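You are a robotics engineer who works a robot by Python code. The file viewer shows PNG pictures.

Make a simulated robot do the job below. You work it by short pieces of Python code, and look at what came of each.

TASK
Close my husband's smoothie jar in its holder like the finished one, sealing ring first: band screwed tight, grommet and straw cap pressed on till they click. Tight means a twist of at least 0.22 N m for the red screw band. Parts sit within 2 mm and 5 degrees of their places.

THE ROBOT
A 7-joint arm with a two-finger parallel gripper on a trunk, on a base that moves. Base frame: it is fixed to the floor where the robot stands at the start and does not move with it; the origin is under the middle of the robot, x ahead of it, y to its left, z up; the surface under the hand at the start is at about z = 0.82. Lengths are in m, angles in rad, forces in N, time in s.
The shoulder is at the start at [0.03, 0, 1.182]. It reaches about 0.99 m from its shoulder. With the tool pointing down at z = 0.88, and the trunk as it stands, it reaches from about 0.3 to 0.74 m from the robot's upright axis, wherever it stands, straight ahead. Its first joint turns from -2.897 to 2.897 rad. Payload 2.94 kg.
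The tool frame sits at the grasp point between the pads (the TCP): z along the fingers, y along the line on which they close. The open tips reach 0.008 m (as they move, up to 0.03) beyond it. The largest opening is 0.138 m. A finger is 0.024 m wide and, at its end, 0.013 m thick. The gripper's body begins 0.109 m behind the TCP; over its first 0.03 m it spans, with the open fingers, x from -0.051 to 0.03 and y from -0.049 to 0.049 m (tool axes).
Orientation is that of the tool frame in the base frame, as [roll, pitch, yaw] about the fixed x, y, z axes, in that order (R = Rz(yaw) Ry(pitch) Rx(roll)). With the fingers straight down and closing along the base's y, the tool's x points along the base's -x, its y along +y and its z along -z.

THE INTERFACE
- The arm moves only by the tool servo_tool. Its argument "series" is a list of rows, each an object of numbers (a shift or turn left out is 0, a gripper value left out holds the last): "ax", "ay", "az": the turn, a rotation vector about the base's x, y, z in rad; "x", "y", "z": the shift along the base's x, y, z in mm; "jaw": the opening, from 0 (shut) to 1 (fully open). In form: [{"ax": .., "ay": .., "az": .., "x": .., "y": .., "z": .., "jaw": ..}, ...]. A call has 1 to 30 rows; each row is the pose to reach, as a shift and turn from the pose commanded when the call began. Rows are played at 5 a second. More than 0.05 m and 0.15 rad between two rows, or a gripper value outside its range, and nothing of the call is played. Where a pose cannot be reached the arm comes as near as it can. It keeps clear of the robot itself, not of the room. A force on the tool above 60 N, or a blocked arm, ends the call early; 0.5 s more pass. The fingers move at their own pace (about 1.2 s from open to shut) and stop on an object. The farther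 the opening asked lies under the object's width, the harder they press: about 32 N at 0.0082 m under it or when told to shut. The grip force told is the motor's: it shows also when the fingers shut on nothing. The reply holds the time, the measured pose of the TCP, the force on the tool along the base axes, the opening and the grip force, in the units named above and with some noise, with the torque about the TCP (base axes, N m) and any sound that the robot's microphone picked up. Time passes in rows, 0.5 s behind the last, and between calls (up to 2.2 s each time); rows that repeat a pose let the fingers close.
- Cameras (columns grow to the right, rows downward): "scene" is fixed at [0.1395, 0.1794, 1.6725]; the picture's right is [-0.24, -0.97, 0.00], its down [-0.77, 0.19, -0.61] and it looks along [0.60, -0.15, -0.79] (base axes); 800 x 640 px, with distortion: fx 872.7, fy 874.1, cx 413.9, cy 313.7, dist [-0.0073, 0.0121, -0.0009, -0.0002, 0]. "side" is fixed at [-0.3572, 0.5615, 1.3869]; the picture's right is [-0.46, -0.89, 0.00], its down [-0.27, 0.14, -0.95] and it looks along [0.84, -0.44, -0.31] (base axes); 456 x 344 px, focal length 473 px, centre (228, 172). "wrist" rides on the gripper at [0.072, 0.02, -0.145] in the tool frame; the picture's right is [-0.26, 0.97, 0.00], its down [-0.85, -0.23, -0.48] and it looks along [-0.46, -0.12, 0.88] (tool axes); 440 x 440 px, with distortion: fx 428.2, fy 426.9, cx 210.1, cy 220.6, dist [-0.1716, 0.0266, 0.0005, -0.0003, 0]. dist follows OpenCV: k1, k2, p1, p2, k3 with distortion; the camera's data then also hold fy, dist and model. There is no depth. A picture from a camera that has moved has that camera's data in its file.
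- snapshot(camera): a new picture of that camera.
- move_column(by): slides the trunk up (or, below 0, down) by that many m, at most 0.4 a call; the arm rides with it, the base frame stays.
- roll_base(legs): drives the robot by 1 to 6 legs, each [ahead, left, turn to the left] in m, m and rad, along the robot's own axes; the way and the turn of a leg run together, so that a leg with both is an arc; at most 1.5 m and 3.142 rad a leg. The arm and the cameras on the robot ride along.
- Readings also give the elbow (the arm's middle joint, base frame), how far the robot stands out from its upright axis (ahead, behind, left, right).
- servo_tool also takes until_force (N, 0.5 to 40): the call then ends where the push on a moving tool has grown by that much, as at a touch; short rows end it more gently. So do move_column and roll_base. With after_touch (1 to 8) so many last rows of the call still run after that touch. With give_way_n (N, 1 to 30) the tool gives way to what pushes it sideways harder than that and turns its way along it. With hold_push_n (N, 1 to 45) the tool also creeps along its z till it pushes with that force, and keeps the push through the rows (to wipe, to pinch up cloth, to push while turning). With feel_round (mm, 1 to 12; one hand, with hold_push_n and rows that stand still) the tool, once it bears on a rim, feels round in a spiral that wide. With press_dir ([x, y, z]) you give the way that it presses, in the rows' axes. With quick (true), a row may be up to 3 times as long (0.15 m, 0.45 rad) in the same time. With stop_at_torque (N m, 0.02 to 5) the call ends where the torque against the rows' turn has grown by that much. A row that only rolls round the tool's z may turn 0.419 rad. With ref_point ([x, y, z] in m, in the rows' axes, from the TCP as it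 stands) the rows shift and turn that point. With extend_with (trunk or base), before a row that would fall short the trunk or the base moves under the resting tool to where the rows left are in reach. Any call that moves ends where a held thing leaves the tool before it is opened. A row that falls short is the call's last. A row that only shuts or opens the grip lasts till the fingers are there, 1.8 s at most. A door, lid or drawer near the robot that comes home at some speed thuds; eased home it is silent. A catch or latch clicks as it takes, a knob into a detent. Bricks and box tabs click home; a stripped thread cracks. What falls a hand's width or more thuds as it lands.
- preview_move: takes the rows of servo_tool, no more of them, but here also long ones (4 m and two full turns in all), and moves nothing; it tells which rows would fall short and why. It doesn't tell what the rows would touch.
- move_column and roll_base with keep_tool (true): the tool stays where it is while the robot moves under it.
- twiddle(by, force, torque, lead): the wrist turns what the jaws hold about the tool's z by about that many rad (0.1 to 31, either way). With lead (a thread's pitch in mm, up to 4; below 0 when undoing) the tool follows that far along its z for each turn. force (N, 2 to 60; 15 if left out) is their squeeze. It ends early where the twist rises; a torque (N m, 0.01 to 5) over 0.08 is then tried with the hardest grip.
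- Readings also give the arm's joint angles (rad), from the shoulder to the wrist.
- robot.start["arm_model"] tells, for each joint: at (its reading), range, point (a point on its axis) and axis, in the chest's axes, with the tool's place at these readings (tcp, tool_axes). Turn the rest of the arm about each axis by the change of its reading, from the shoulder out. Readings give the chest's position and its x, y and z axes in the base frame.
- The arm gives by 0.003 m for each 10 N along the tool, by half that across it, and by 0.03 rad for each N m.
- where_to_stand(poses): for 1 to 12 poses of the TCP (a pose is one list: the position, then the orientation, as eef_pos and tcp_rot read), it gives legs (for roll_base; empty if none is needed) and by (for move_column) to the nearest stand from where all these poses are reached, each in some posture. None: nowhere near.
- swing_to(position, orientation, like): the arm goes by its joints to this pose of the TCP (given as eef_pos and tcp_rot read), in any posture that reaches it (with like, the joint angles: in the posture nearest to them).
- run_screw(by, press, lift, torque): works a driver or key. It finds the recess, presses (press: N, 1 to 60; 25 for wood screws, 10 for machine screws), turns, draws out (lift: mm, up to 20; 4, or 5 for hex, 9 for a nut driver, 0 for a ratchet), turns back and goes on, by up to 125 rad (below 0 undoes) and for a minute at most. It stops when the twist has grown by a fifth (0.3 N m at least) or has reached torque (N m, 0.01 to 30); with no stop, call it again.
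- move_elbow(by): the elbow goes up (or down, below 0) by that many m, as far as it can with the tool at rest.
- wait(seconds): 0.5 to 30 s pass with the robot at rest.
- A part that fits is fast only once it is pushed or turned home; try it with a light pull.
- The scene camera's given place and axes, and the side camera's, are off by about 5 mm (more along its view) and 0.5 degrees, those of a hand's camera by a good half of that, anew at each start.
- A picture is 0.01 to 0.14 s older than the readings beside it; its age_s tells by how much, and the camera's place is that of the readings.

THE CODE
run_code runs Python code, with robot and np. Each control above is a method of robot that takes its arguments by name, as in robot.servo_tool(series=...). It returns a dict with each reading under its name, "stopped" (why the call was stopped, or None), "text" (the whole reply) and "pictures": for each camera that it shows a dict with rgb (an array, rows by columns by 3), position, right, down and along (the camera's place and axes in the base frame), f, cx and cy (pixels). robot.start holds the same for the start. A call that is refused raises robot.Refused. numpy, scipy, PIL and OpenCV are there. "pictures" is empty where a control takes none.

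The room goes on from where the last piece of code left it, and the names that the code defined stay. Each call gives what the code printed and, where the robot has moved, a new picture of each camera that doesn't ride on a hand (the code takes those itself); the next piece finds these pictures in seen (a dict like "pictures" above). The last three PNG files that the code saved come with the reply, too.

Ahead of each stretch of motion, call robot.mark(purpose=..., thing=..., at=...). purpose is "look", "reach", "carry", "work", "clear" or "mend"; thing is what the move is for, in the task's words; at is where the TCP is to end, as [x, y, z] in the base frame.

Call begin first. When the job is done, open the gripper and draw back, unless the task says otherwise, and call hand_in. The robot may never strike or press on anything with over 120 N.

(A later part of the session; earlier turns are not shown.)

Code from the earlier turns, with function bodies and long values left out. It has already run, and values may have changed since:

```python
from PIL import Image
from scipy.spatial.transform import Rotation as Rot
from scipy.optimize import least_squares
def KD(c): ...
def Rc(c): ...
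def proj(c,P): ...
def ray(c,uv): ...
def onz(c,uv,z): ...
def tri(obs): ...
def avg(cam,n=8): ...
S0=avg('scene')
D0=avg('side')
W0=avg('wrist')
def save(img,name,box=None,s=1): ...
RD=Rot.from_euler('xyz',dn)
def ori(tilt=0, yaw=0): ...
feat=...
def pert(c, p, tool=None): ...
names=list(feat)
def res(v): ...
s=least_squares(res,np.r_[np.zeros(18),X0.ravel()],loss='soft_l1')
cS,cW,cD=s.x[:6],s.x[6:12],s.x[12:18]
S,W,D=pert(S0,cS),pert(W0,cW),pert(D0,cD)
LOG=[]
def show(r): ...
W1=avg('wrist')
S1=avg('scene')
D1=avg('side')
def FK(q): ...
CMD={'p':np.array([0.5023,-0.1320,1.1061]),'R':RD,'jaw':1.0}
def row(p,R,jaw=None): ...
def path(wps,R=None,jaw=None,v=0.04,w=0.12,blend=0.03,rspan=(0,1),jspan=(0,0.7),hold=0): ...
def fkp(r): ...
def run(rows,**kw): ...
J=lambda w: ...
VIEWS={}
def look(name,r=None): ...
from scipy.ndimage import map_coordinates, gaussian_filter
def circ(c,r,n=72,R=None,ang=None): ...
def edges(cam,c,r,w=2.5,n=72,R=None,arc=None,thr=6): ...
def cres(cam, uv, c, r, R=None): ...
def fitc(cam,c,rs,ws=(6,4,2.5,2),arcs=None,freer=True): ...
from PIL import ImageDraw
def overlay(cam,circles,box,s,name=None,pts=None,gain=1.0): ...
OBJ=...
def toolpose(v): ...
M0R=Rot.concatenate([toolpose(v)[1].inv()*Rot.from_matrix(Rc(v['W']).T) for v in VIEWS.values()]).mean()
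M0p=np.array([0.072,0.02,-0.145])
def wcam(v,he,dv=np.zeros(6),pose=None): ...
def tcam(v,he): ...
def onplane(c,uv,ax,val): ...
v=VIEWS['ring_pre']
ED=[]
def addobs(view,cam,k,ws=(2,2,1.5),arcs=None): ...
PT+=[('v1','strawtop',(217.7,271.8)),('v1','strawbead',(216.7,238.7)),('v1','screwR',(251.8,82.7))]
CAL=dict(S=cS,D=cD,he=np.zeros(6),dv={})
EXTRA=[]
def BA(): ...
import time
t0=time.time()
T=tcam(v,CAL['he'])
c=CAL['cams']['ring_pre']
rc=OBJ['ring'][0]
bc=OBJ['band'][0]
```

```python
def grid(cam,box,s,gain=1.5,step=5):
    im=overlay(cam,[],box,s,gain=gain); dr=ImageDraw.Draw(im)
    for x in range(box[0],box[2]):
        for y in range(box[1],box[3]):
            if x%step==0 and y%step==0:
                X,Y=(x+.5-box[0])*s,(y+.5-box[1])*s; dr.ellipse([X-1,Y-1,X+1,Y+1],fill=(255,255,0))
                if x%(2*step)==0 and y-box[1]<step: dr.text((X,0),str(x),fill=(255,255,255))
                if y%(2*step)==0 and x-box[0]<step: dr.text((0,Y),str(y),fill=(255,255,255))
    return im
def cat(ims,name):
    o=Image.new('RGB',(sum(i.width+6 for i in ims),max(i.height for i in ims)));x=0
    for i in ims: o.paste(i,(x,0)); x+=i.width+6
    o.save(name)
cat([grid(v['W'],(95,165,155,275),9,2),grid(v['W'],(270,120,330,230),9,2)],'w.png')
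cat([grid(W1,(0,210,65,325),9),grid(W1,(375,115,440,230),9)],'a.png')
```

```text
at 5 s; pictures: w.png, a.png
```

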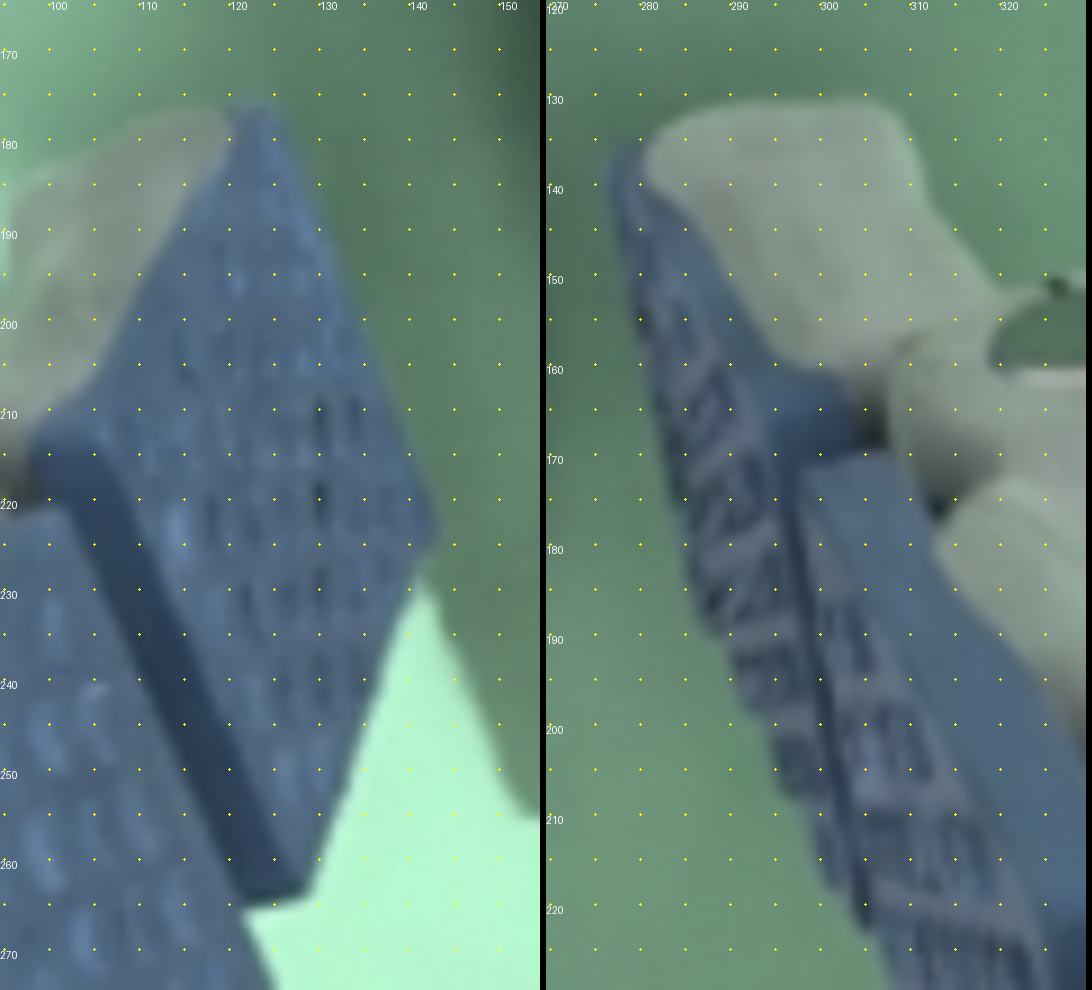

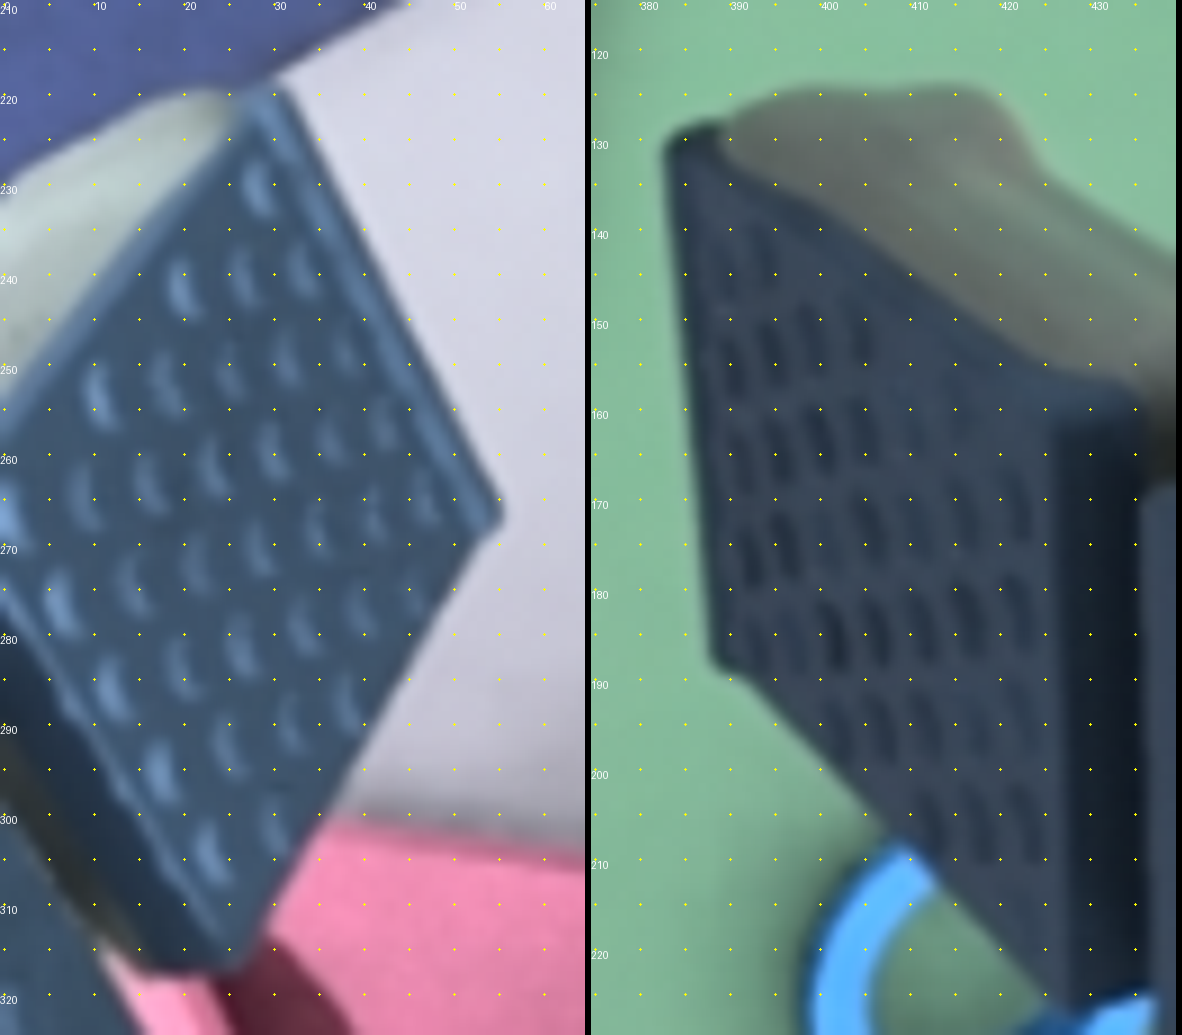

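```python
PADS=[(0.1376,[(31.3,218.3),(55.8,267.3),(382.3,129.5),(388.0,189.0)]),(0.0643,[(124.7,176.0),(143.6,224.3),(275.9,136.2),(287,189.5)])]
def padres(he,e,hw,zs):
    T=tcam(VIEWS['v0'],he); r=[]
    for (w_,us),z in zip(PADS,zs):
        y=w_/2+e; r.append((proj(T,[[hw,-y,z],[-hw,-y,z],[hw,y,z],[-hw,y,z]])-us).ravel()/0.5)
    return np.concatenate(r)
sp_=least_squares(lambda x:np.r_[padres(x[:6],x[6],x[7],x[8:]),(x[:6]-CAL['he'])/([.0018]*3+[.003]*3),x[6]/.001,(x[7]-.012)/.001,(x[8]-.008)/.01],np.r_[CAL['he'],0,.012,.008,.02],x_scale=1e-3)
print(sp_.x,np.round(sp_.fun,1),np.sqrt(np.diag(np.linalg.inv(sp_.jac.T@sp_.jac))))
p,R=CAL['cams']['ring_pre']['tool']
def tips(p,R,w,z,hw=.012): return p+R.apply([[a,b*w/2,z] for a in(hw,-hw) for b in(1,-1)])
cs=pert(v['S'],CAL['S']);cd=pert(v['D'],CAL['D'])
overlay(cd,[],(180,200,230,235),20,'a.png',pts=proj(cd,tips(p,R,.0643,sp_.x[9])),gain=1.8)
overlay(cs,[],(340,320,445,385),10,'b.png',pts=proj(cs,tips(p,R,.0643,sp_.x[9])),gain=1.8)
```

```text
[ 0.0012  0.0016  0.0005 -0.0035 -0.0002  0.0026  0.0002  0.0121  0.0033  0.0235] [-0.8  0.1  0.8 -0.3  0.2  0.3 -0.4 -0.  -0.2 -0.8 -0.1 -0.1  0.2  0.8  0.2  0.   0.1 -0.1  0.7 -1.5 -0.3  0.1  0.2  0.1 -0.5] [0.0018 0.0018 0.0011 0.0004 0.0003 0.0029 0.0002 0.0001 0.0029 0.003 ]
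at 5 s; pictures: a.png, b.png
```

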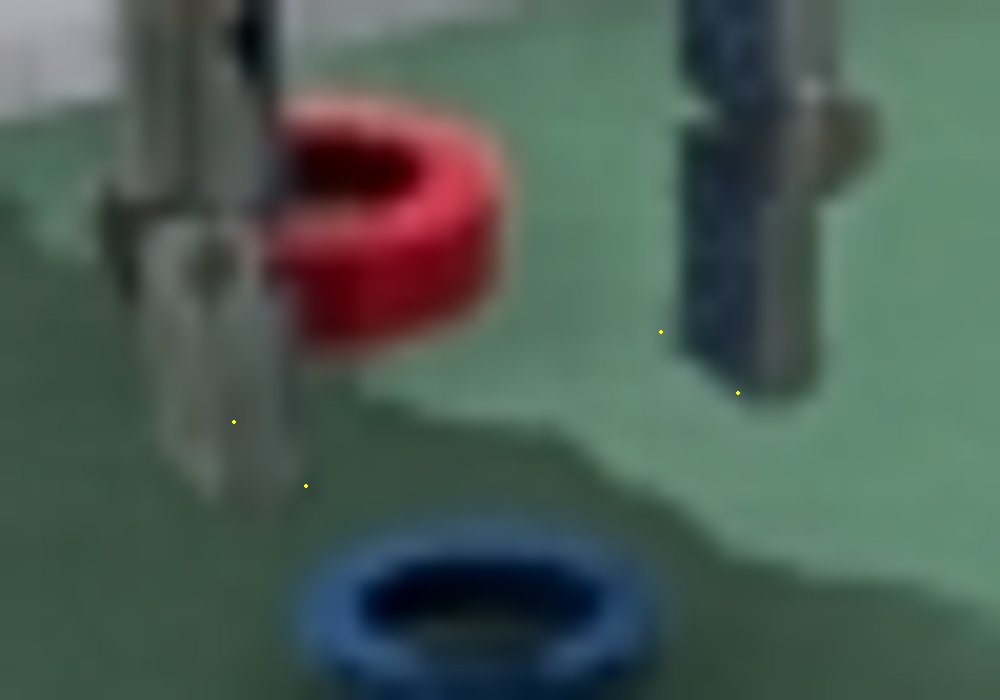

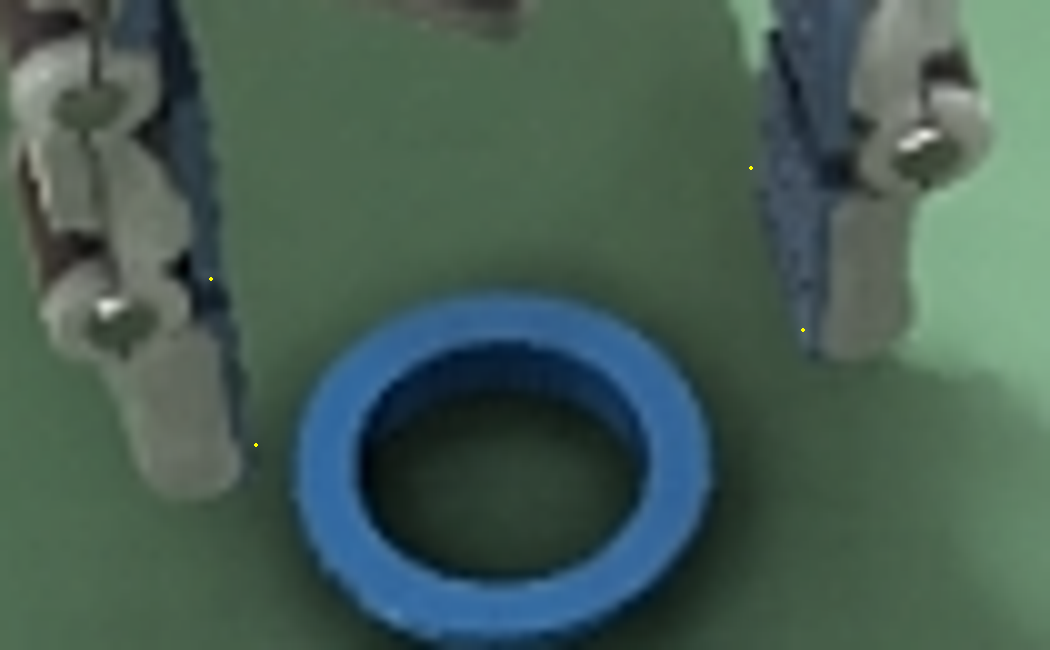

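```python
ZREL=sp_.x[8:]-sp_.x[5]
def padextra(he,cams,ob):
    z=ZREL+he[5]; r0=padres(he,.0002,.0121,z); r1=padres(he,.0002,.0121,z+1e-4); g=(r1-r0)/1e-4
    g=g.reshape(len(z),-1); r0=r0.reshape(len(z),-1); dz=-(g*r0).sum(1)/(g*g).sum(1)
    CAL['tipz']=z+dz
    return np.r_[(r0+g*dz[:,None]).ravel(),(z[0]+dz[0]-.007)/.0015]
EXTRA[:]=[padextra]
BA();print(CAL['tipz'])
p,R=CAL['cams']['ring_pre']['tool']
cs=pert(v['S'],CAL['S']);cd=pert(v['D'],CAL['D'])
cat([overlay(cd,[],(180,200,230,235),10,pts=proj(cd,tips(p,R,.0643,CAL['tipz'][1])),gain=1.8),
overlay(cs,[],(340,320,445,385),7,pts=proj(cs,tips(p,R,.0643,CAL['tipz'][1])),gain=1.8)],'a.png')
C=CAL['cams']
jc=(OBJ['screwL'][0]+OBJ['screwR'][0])/2; jc[2]=OBJ['fband'][0][2]-0.009; print(jc)
ims=[]
for n in('S','v0','v1'):
    u=proj(C[n],jc)[0].astype(int); ims.append(overlay(C[n],[(jc,.0245),(jc,.021)],(u[0]-42,u[1]-42,u[0]+42,u[1]+42),6,gain=1.6))
cat(ims,'b.png')
u=proj(C['D'],jc)[0].astype(int); overlay(C['D'],[(jc,.0245)],(u[0]-20,u[1]-15,u[0]+20,u[1]+20),20,'w.png',gain=1.8)
```

```text
he [ 0.0016  0.0018  0.0006 -0.0036 -0.0002  0.0053] sd [0.0017 0.0016 0.0011 0.0003 0.0003 0.0013]
S [-0.0015 -0.0049 -0.0069 -0.0023 -0.0054 -0.0003] D [ 0.0056 -0.0061 -0.0022  0.0016 -0.0004  0.0064]
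ring_pre [ 0.0002 -0.0001 -0.0002  0.0002  0.      0.0001]
v0 [-0.0001  0.0004  0.0005 -0.0001 -0.0006  0.0002]
v1 [ 0.     -0.0002  0.0004 -0.0002  0.0006 -0.0003]
ring [0.7168 0.0623 0.8303] [0.0244 0.0173]
lid [ 0.8566 -0.1458  0.8302] [0.0246 0.0071]
band [0.8518 0.0275 0.8365] [0.0285 0.0185]
grom [ 0.7452 -0.1106  0.8368] [0.0122 0.0041]
fband [ 0.494  -0.1781  0.9451] [0.0285 0.0189]
strawtop [ 0.6111 -0.154   0.9874] []
strawbead [ 0.611  -0.154   0.9391] []
screwL [0.5083 0.0316 0.827 ] []
screwR [ 0.5158 -0.0922  0.8294] []
[0.0061 0.0263]
[ 0.5121 -0.0303  0.9361]
at 5 s; pictures: a.png, b.png, w.png
```

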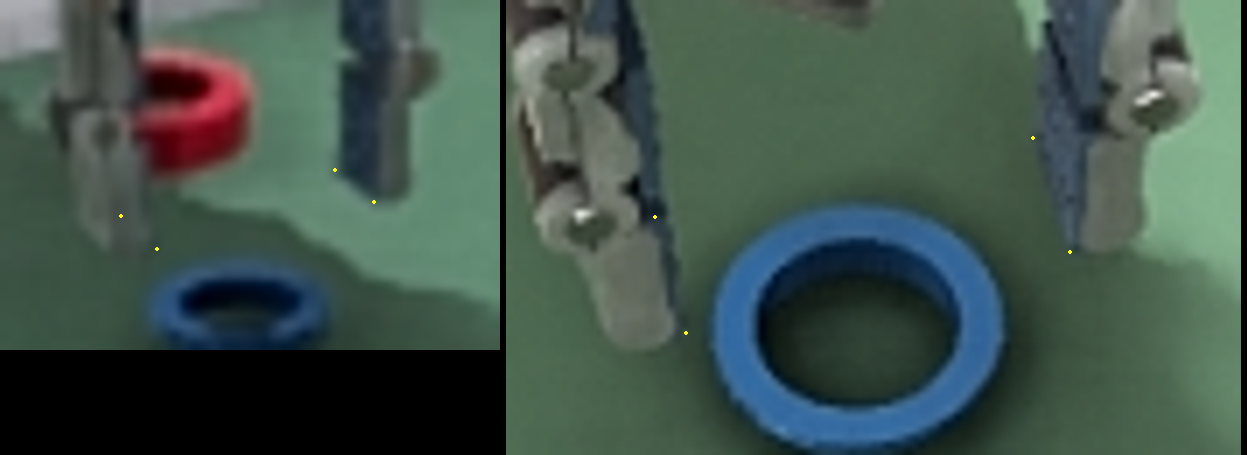

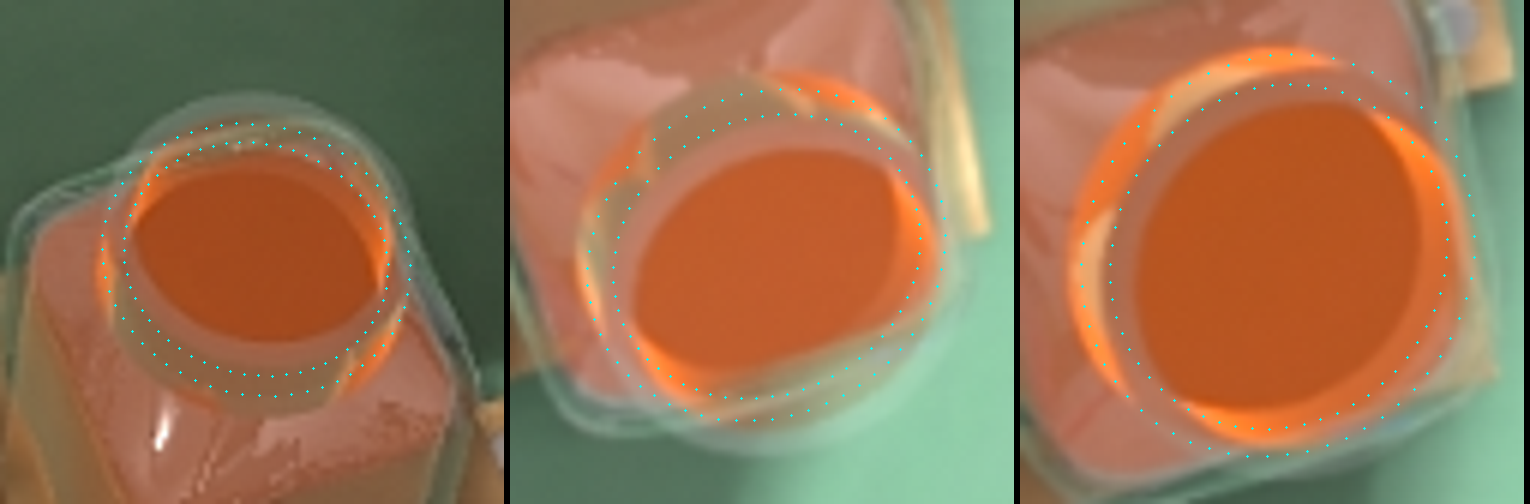

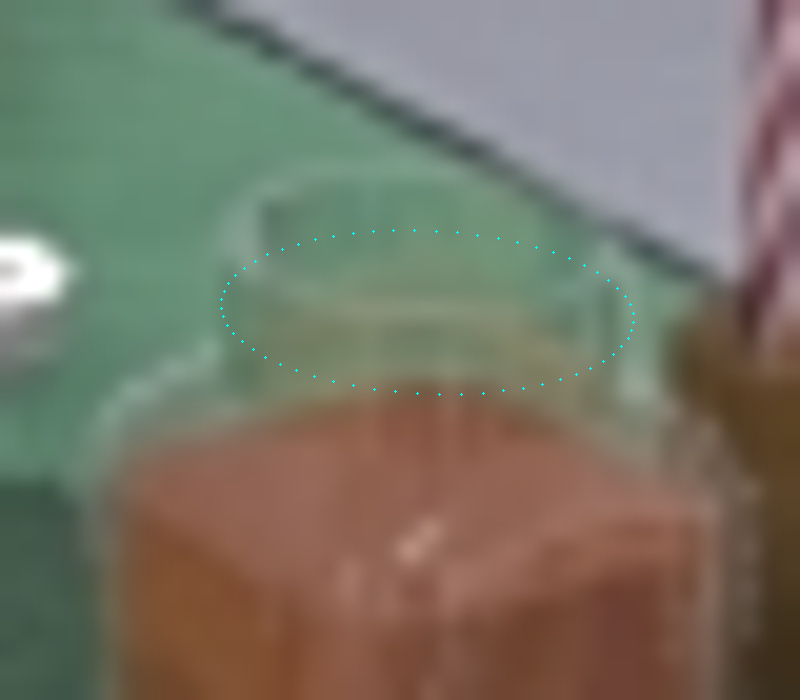

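```python
jc=np.array([0.5121,-0.0303,0.946]);jr=[0.0235,0.020]
for it,w_ in enumerate((2.5,2,1.5)):
    E=[]
    for n in('S','v0','v1'):
        E.append((n,0,edges(C[n],jc,jr[0],w_,arc=[(-50,50)] if n!='v1' else [(-25,25),(130,230)],thr=2)))
        E.append((n,1,edges(C[n],jc,jr[1],w_,arc=[(115,245)],thr=4)))
    f=lambda x:np.concatenate([cres(C[n],e,x[:3],x[3+i]) for n,i,e in E])
    s_=least_squares(f,np.r_[jc,jr],loss='cauchy',f_scale=.3,x_scale=1e-3); jc=s_.x[:3];jr=list(s_.x[3:]); print(s_.x,np.median(abs(s_.fun)))
OBJ['jar']=(jc,jr); ED+=[(n,'jar',i,e[abs(cres(C[n],e,jc,jr[i]))<.7]) for n,i,e in E]
ims=[]
for n in('S','v0','v1'):
    u=proj(C[n],jc)[0].astype(int); ims.append(overlay(C[n],[(jc,jr[0]),(jc,jr[1])],(u[0]-42,u[1]-42,u[0]+42,u[1]+42),6,gain=1.6))
cat(ims,'b.png')
u=proj(C['D'],jc)[0].astype(int); overlay(C['D'],[(jc,jr[0])],(u[0]-20,u[1]-15,u[0]+20,u[1]+20),20,'w.png',gain=1.8)
```

```text
[ 0.5124 -0.0302  0.9454  0.0245  0.0204] 0.06862239526099245
[ 0.5124 -0.0302  0.9454  0.0245  0.0204] 0.09106777902981228
[ 0.5124 -0.0302  0.9454  0.0245  0.0204] 0.09628591915305951
at 5 s; pictures: b.png, w.png
```

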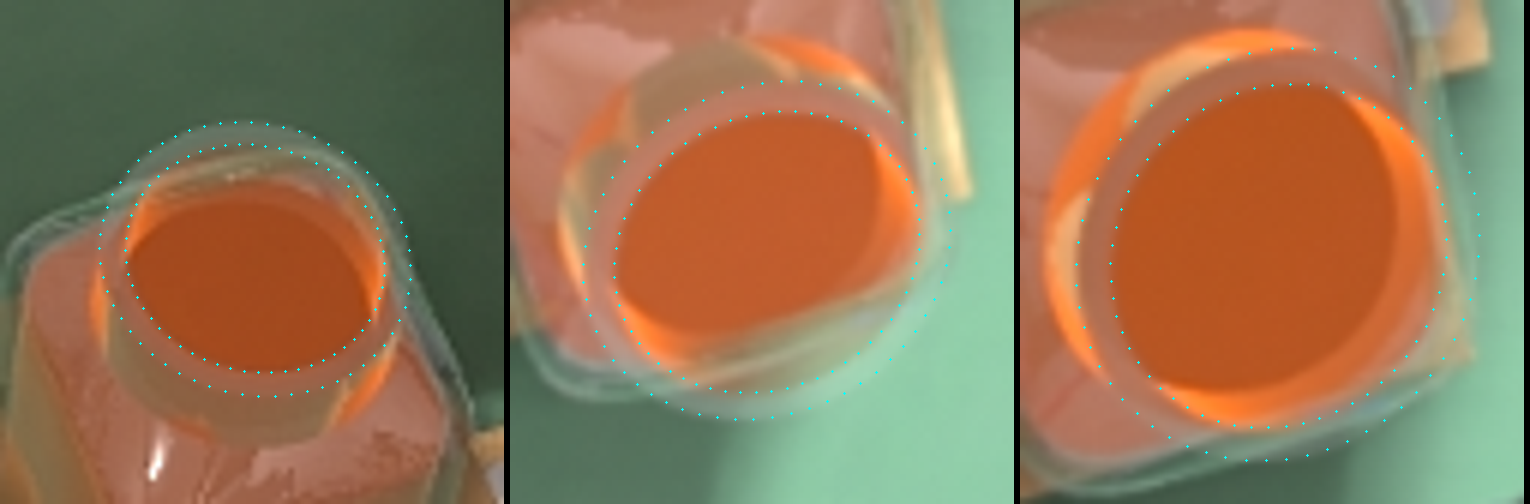

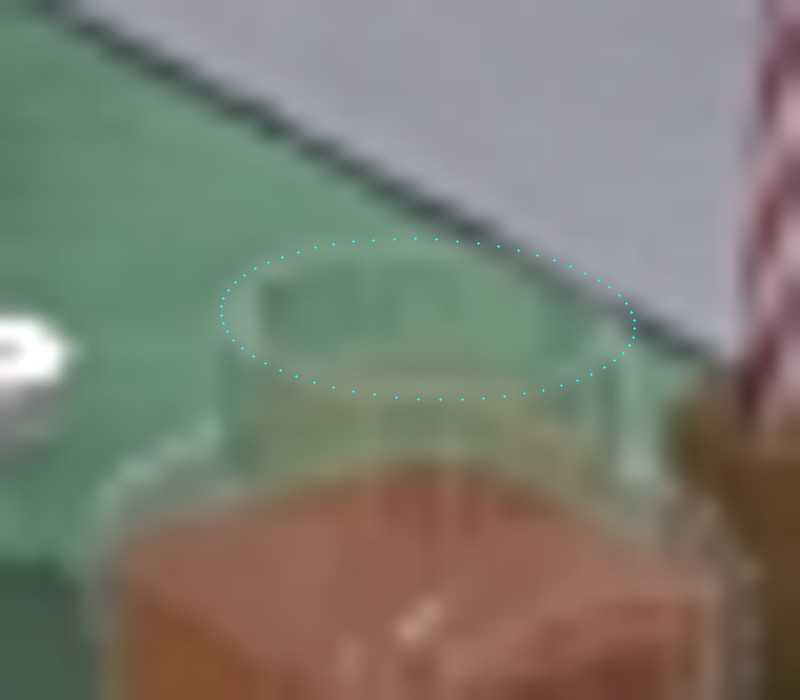

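```python
def tipz(w): return 0.0281-0.075+np.sqrt(0.075**2-(w/2-0.0158)**2)
def grip(rows,w,n=1):
    l=dict(rows[-1]) if rows else {}; l['jaw']=J(w); return rows+[l]*n
robot.mark(purpose='reach',thing='sealing ring',at=[0.7166,0.062,0.853])
rows=path([[0.7166,0.062,0.853]],jaw=J(0.057),v=0.012,hold=1)
r=run(grip(rows,0.046,2))
v=look('ring_grip')
c=wcam(v,CAL['he']);print(c['tool'][0])
print(fitc(c,OBJ['ring'][0],OBJ['ring'][1])[:3])
print(fitc(pert(v['S'],CAL['S']),OBJ['ring'][0],OBJ['ring'][1],ws=(2,1.5))[:3])
overlay(c,[],(110,110,310,270),5.5,'w.png',gain=1.8,pts=proj(c,tips(*c['tool'],r['width'],tipz(r['width']))))
save(v['D']['rgb']*1.8,'a.png',(175,200,235,245),15)
```

```text
{'stopped': None, 'time': 6.5, 'eef_pos': [0.717, 0.0618, 0.8542], 'tcp_rot': [-3.139, -0.004, 3.138], 'force': [-0.6, -0.4, -0.4], 'moment': [-0.01, -0.02, 0.0], 'width': 0.0475, 'grasp_force': 3.9}
   mean force : [0.22, 0.14, 0.15]
   joints allow a turn about the tool's z of : [3.316, -3.665]
   q [-0.075, 1.044, 0.12, 1.265, -0.14, 0.845, 0.232] base [0.0847, -0.0284, -0.001] chest [0.0834, -0.0254, 1.1827]
   cmd [0.7166 0.062  0.853 ] fk [0.7164 0.0624 0.8542] rot err [-0.0026  0.004  -0.0036]
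[0.7167 0.0621 0.8542]
(array([0.7172, 0.062 , 0.8303]), array([0.0245, 0.0174]), np.float64(0.1976745817167339))
(array([0.7167, 0.0624, 0.8303]), array([0.0246, 0.0173]), np.float64(0.18927408511977573))
at 7 s; pictures: scene, side, w.png, a.png
```

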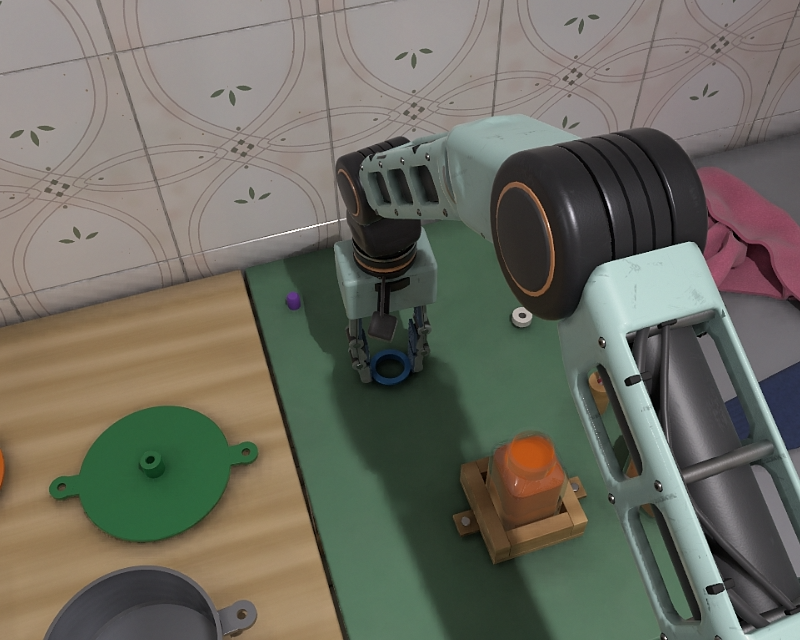

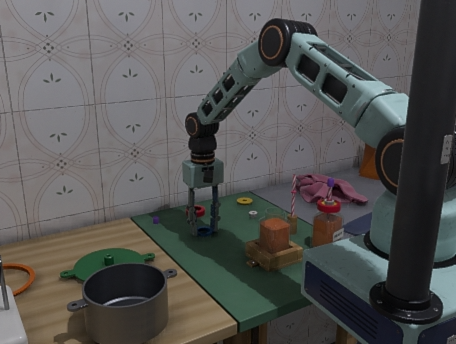

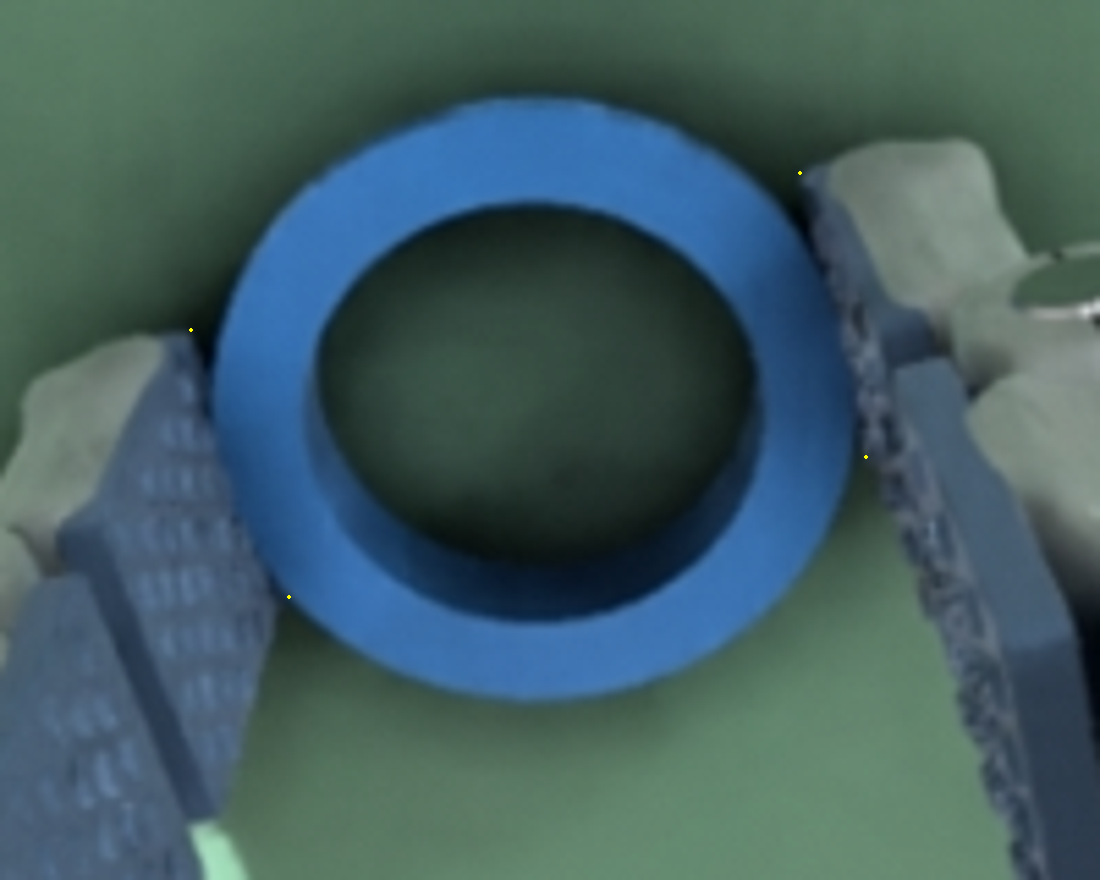

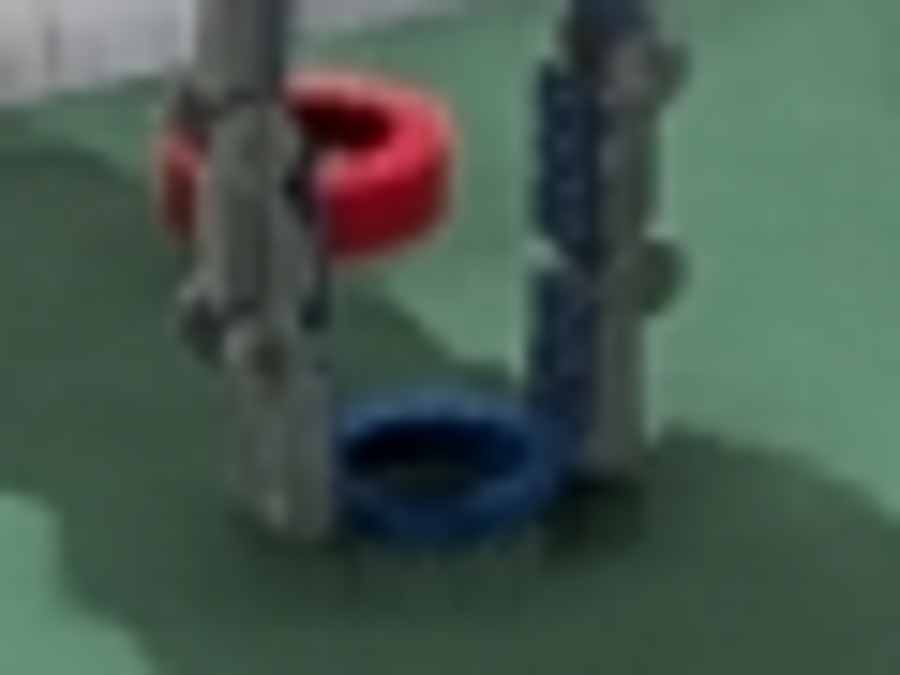

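```python
robot.mark(purpose='carry',thing='sealing ring',at=[0.512,-0.030,0.973])
r=run(path([[0.7166,0.062,0.93],[0.62,0.018,1.012],[0.512,-0.0302,1.012],[0.512,-0.0302,0.986]],v=0.035,blend=0.04,hold=1))
v=look('ring_hover')
c=wcam(v,CAL['he']);p,R=c['tool'];print(p)
rc=p+R.apply([-0.0005,0,0.0239])
print(fitc(c,rc,OBJ['ring'][1])[:3])
cs=pert(v['S'],CAL['S'])
overlay(c,[(jc,jr[0]),(jc,jr[1])],(60,20,380,300),3.5,'w.png',gain=1.6)
save(v['D']['rgb']*1.8,'a.png',(245,185,305,245),15)
overlay(cs,[(jc,jr[0])],(480,390,590,490),9,'b.png',gain=1.6)
```

```text
{'stopped': None, 'time': 9.8, 'eef_pos': [0.513, -0.0297, 0.9843], 'tcp_rot': [-3.139, -0.004, 3.138], 'force': [0.1, 0.6, -0.2], 'moment': [-0.02, -0.03, -0.03], 'width': 0.0475, 'grasp_force': 4.5}
   joints allow a turn about the tool's z of : [4.014, -4.014]
   q [0.122, 0.353, 0.129, 2.117, -0.073, 0.679, 0.059] base [0.0847, -0.0284, -0.001] chest [0.0835, -0.0255, 1.1827]
   cmd [ 0.512  -0.0302  0.986 ] fk [ 0.5135 -0.0296  0.985 ] rot err [-0.0026  0.004  -0.0036]
[ 0.5133 -0.0296  0.9847]
(array([ 0.5138, -0.0297,  0.9608]), array([0.0245, 0.0174]), np.float64(0.21216167025235416))
at 10 s; pictures: scene, side, w.png, a.png, b.png
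```

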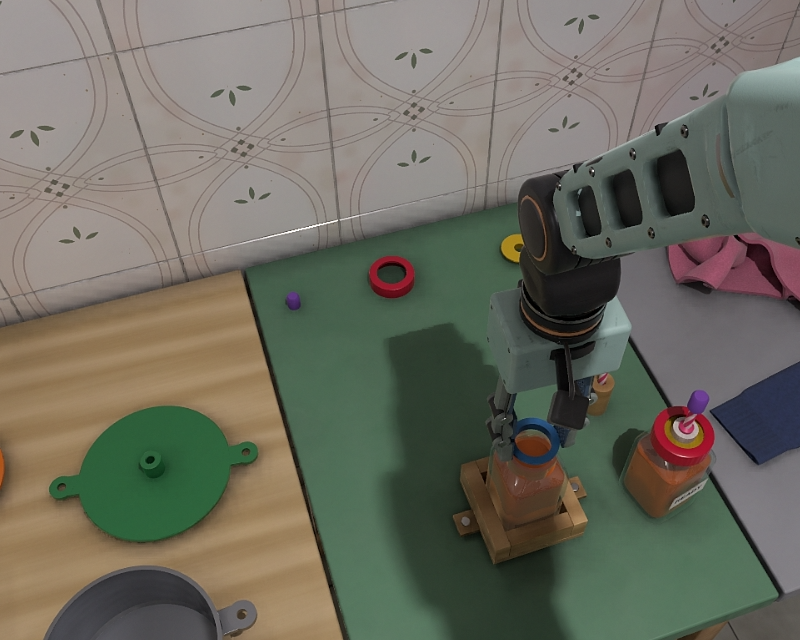

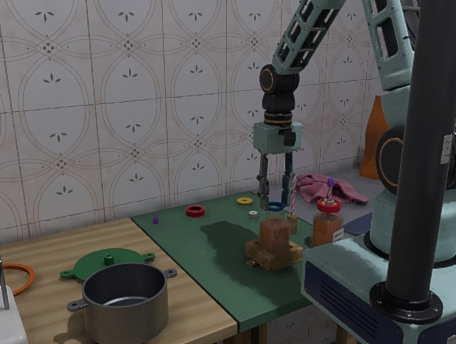

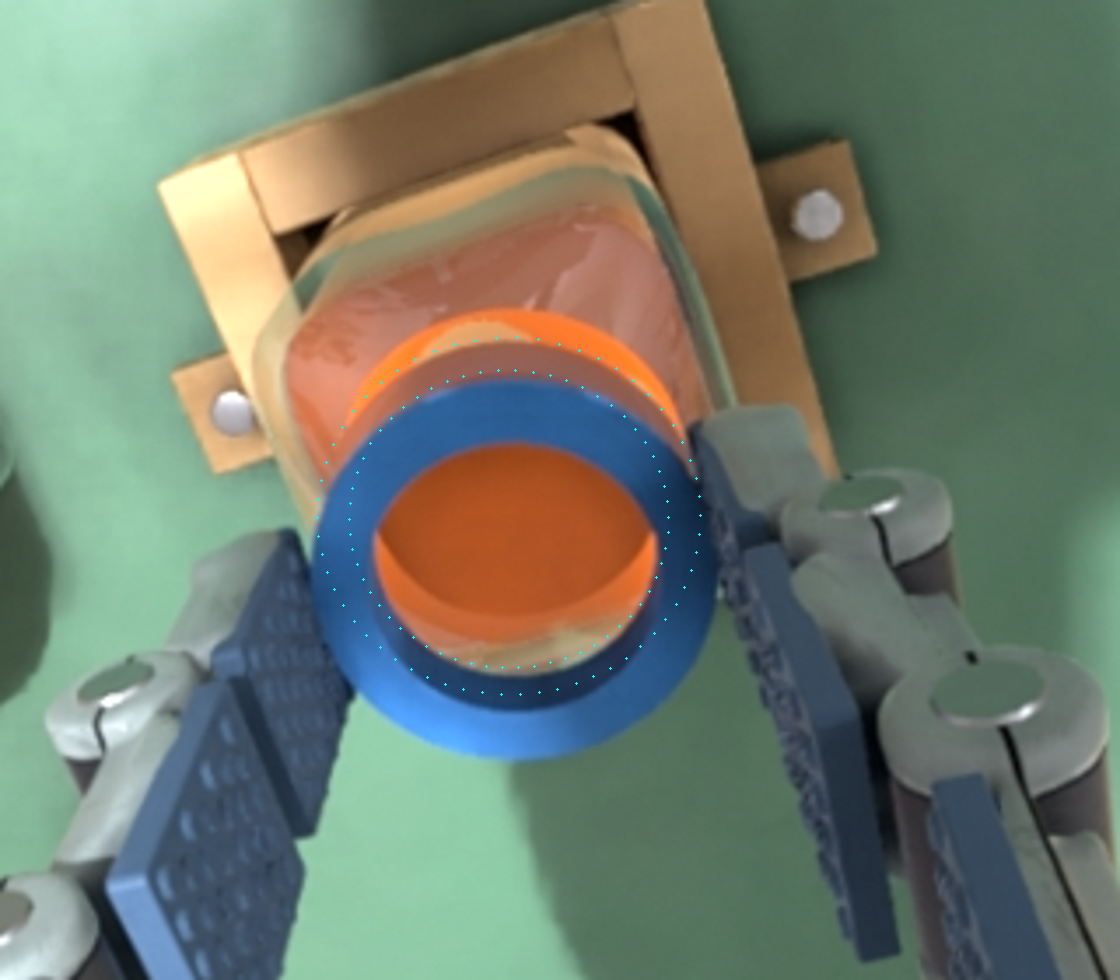

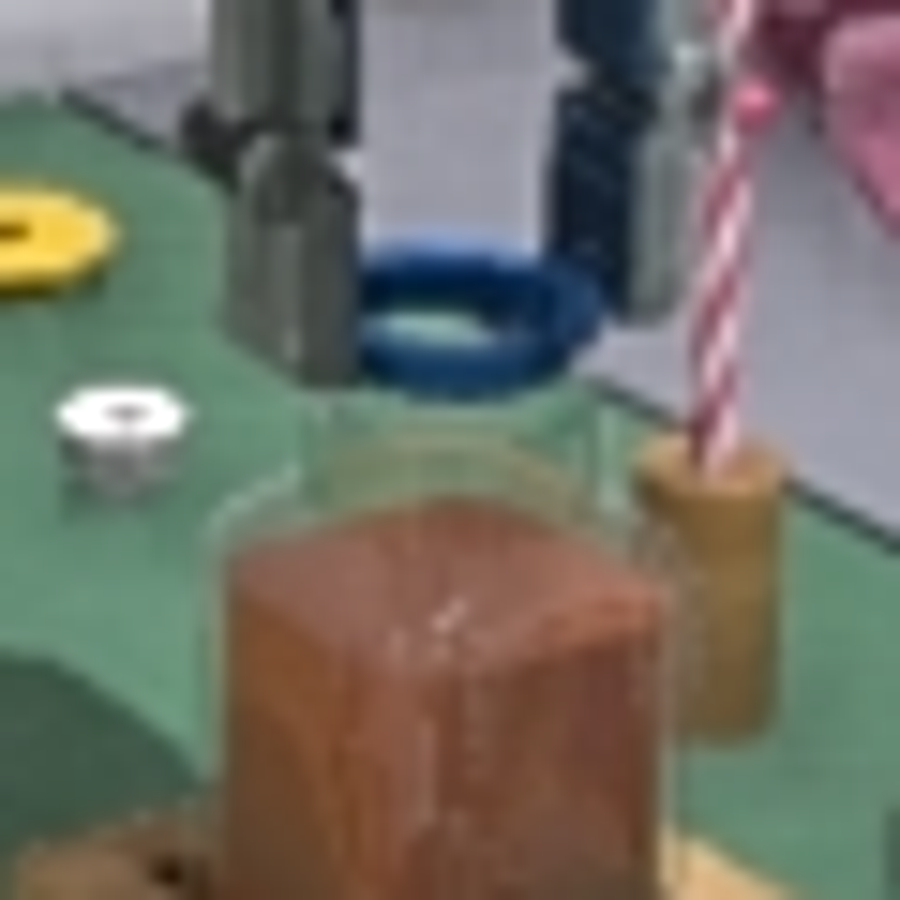

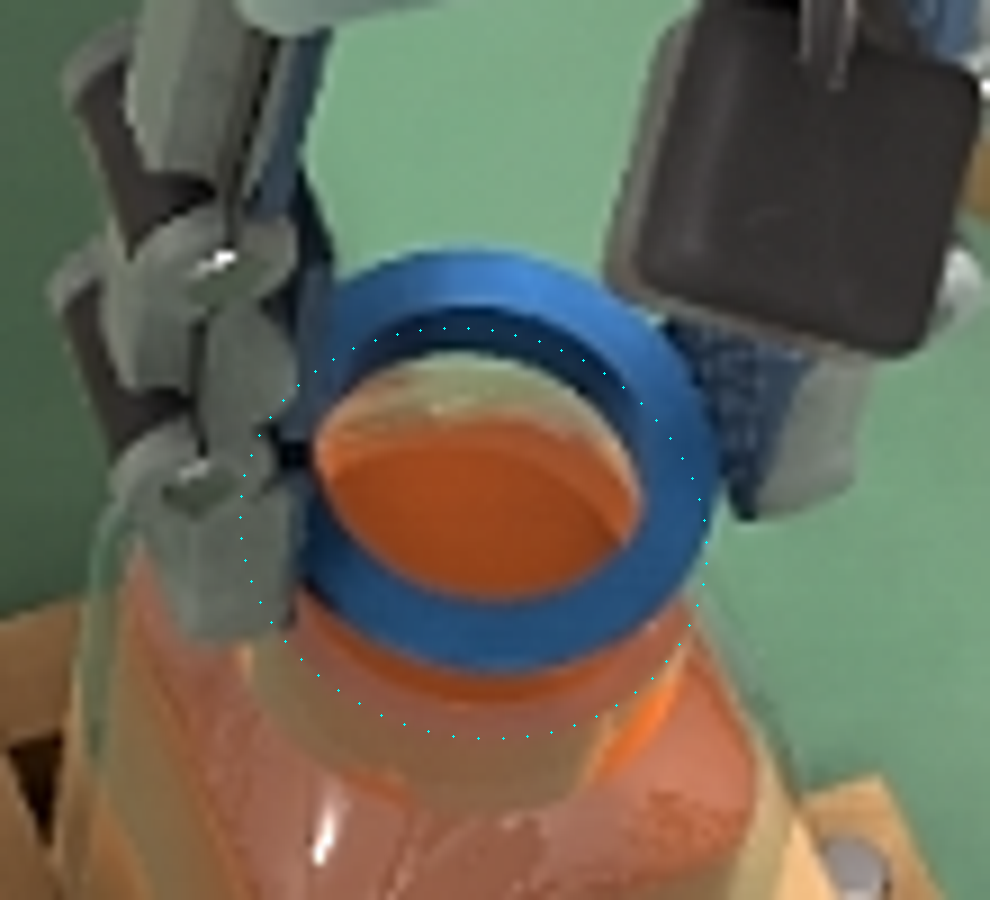

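```python
def blob(cam,u,rad):
    # centre of grey screw head against wood
    im=cam['rgb']; yy,xx=np.mgrid[:im.shape[0],:im.shape[1]]
    u=np.array(u,float)
    for _ in range(3):
        m=(xx-u[0])**2+(yy-u[1])**2<rad**2; g=im[...,2]/(im[...,0]+1); wt=np.clip((g-0.65)/0.3,0,1)*m
        u=np.array([(xx*wt).sum(),(yy*wt).sum()])/wt.sum()
    return u
OBJ['ringH']=(np.array([0.5138,-0.0297,0.9608]),[0.0245,0.0173])
addobs('ring_hover',c,'ringH',ws=(3,2),arcs=[[(-60,60),(130,230)],None])
addobs('S',cs,'ringH',ws=(2,1.5),arcs=[[(0,70),(-170,-50)],[(-180,70)]])
e=edges(c,jc,jr[0],2.5,arc=(125,235));ED.append(('ring_hover','jar',0,e));print(np.round(cres(c,e,jc,jr[0]),1))
uL=blob(c,(293.3,81),10);print(uL,proj(c,OBJ['screwL'][0]),proj(c,OBJ['screwR'][0]))
PT+=[('ring_hover','screwL',uL),('ring_hover','screwR',(126.3,137.5))]
vg=VIEWS['ring_grip'];addobs('ring_grip',wcam(vg,CAL['he']),'ring',ws=(3,2),arcs=[[(-60,60),(130,230)],None]);addobs('ring_grip',wcam(vg,CAL['he']),'band',ws=(3,2))
BA()
print('offset',OBJ['ringH'][0]-OBJ['jar'][0])
```

```text
ring_hover ringH (array([ 0.5137, -0.0298,  0.9608]), array([0.0246, 0.0174]), np.float64(0.2781939035791838))
S ringH (array([ 0.5131, -0.0298,  0.9608]), array([0.0246, 0.0174]), np.float64(0.2040931667772724))
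[0.  0.1 0.4 0.5 0.6 0.7 0.8 0.8 0.7 0.8 1.  0.8 1.1 1.2 1.1 1.2 1.3 1.3 1.2 1.3 1.2 1.3]
[293.4698  81.0155] [[292.3821  80.15  ]] [[124.8588 136.8467]]
ring_grip ring (array([0.7172, 0.062 , 0.8303]), array([0.0246, 0.0174]), np.float64(0.19099301026232807))
ring_grip band (array([0.8531, 0.0269, 0.8365]), array([0.0289, 0.0189]), np.float64(0.27182460080036636))
he [ 0.0016  0.0018  0.0007 -0.0036 -0.0002  0.0053] sd [0.0015 0.0014 0.0011 0.0002 0.0003 0.0013]
S [-0.0015 -0.0044 -0.0077 -0.0017 -0.0057  0.0002] D [ 0.0053 -0.0063 -0.0028  0.0014 -0.0005  0.0071]
ring_grip [ 0.0001  0.0003  0.0002 -0.0001  0.0001 -0.0003]
ring_hover [-0.0008  0.0004 -0.     -0.0003 -0.0002 -0.0001]
ring_pre [ 0.0001 -0.0002 -0.0004  0.0003 -0.      0.0004]
v0 [ 0.0003  0.0001  0.0004  0.     -0.0006  0.0002]
v1 [ 0.0004 -0.0005  0.0003 -0.0001  0.0007 -0.0002]
ring [0.7167 0.0622 0.831 ] [0.0244 0.0173]
lid [ 0.8562 -0.1456  0.8309] [0.0246 0.0071]
band [0.8515 0.0275 0.8372] [0.0286 0.0186]
grom [ 0.745  -0.1104  0.8374] [0.0121 0.0041]
fband [ 0.4941 -0.1778  0.9454] [0.0285 0.0189]
strawtop [ 0.611  -0.1539  0.9878] []
strawbead [ 0.611  -0.1538  0.9395] []
screwL [0.5086 0.0318 0.8275] []
screwR [ 0.5163 -0.092   0.8289] []
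jar [ 0.5125 -0.0302  0.9459] [0.0245 0.0204]
ringH [ 0.5134 -0.03    0.9607] [0.0246 0.0174]
offset [0.001  0.0003 0.0148]
at 10 s; pictures: none, as the robot has not moved
```

```python
def step(d,n=2,hold=1,jaw=None,rot=(0,0,0)):
    rows=[dict(x=d[0]*t,y=d[1]*t,z=d[2]*t,ax=rot[0]*t,ay=rot[1]*t,az=rot[2]*t) for t in np.arange(1,n+1)/n]
    rows=[{k:float(x) for k,x in q.items()} for q in rows]
    if jaw is not None:
        for q in rows: q['jaw']=J(jaw)
    return rows+[rows[-1]]*hold
r=run(step([-0.9,-0.3,-3.3]))
v=look('ring_hover2')
def ringoff(v):
    c=wcam(v,CAL['he']);p,R=c['tool'];cs=pert(v['S'],CAL['S']);jc,jr=OBJ['jar']
    rc=p+R.apply([-0.0005,0,0.0239])
    a=fitc(c,rc,[0.0246,0.0174],ws=(3,2),arcs=[[(-60,60),(130,230)],None])
    b=fitc(c,jc,jr[:1],ws=(2.5,2),arcs=[(130,230)],freer=False)
    d=fitc(cs,rc,[0.0246,0.0174],ws=(2,1.5),arcs=[[(0,70),(-170,-50)],[(-180,70)]])
    print('wrist',a[0]-b[0],b[2],'scene',d[0]-jc,'ring',a[0]); return c,cs
c,cs=ringoff(v)
```

```text
{'stopped': None, 'time': 10.6, 'eef_pos': [0.5097, -0.0312, 0.9827], 'tcp_rot': [-3.139, -0.004, 3.138], 'force': [0.2, -0.1, -1.1], 'moment': [-0.02, -0.02, 0.01], 'width': 0.0475, 'grasp_force': 4.4}
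   joints allow a turn about the tool's z of : [4.014, -4.014]
   q [0.124, 0.354, 0.127, 2.126, -0.073, 0.67, 0.056] base [0.0847, -0.0284, -0.001] chest [0.0834, -0.0254, 1.1827]
   cmd [ 0.5111 -0.0305  0.9827] fk [ 0.5109 -0.0309  0.9824] rot err [-0.0026  0.004  -0.0036]
wrist [-0.001  -0.001   0.0127] 0.09514115414417129 scene [-0.0012 -0.0007  0.0127] ring [ 0.5108 -0.0312  0.9586]
at 11 s; pictures: scene, side
```

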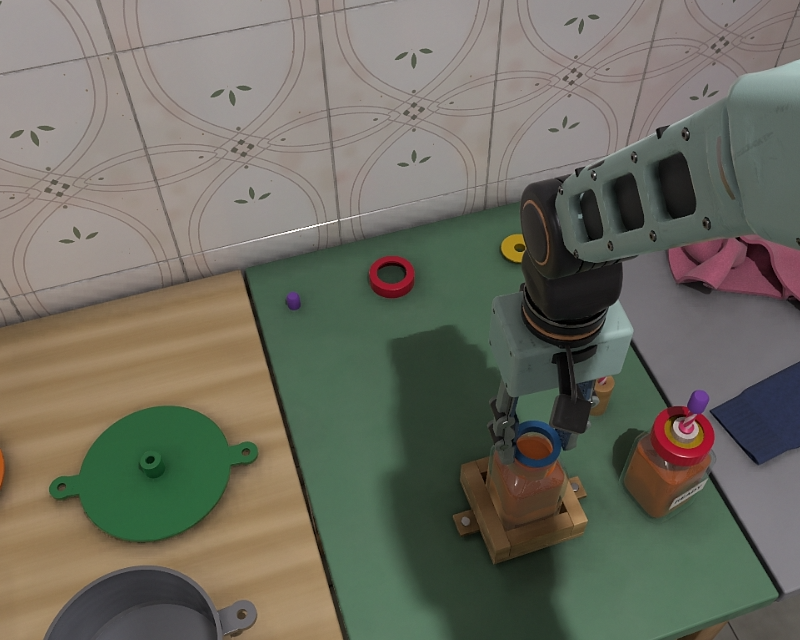

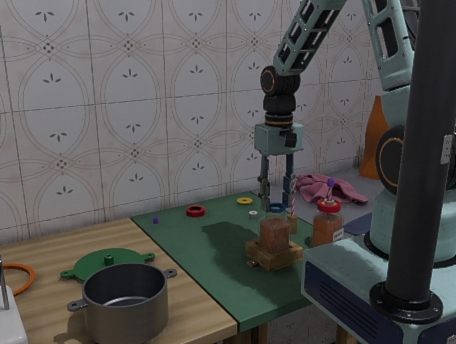

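```python
def sync(r):
    if r['stopped']:
        p,R=fkp(r); CMD['p']=0.7*p+0.3*np.array(r['eef_pos'])
rows=[dict(x=1.0,y=0.7,z=z) for z in(-0.3,-0.8,-1.5,-2.5,-3.7,-5,-6.3,-7.5,-8.5,-9.3,-10,-10.7)]
r=run(rows,until_force=2.5);sync(r)
v=look('ring_in');c,cs=ringoff(v)
jc,jr=OBJ['jar']
overlay(c,[(jc+[0,0,.003],jr[0])],(110,100,310,270),5,'w.png',gain=1.4)
save(v['D']['rgb']*1.8,'a.png',(245,185,305,245),15)
```

```text
{'stopped': "stopped in row 9: the force on the tool changed by as much as was asked; the commanded pose now lies on the row's line, as far along as the tool got", 'time': 13.0, 'eef_pos': [0.5102, -0.0292, 0.9766], 'tcp_rot': [-3.139, -0.004, 3.138], 'force': [0.9, -0.3, 0.0], 'moment': [0.01, 0.02, -0.04], 'width': 0.0475, 'grasp_force': 4.5}
   joints allow a turn about the tool's z of : [4.014, -4.014]
   stopped in row 9 : the force on the tool changed by as much as was asked; the commanded pose now lies on the row's line, as far along as the tool got
   q [0.119, 0.37, 0.126, 2.126, -0.077, 0.654, 0.063] base [0.0848, -0.0284, -0.001] chest [0.0834, -0.0255, 1.1827]
   cmd [ 0.5121 -0.0298  0.972 ] fk [ 0.5121 -0.0295  0.976 ] rot err [-0.0026  0.004  -0.0036]
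wrist [-0.0002  0.0003  0.0065] 0.2156450479950015 scene [-0.0021  0.002   0.0065] ring [ 0.5117 -0.0295  0.9524]
at 13 s; pictures: scene, side, w.png, a.png
```

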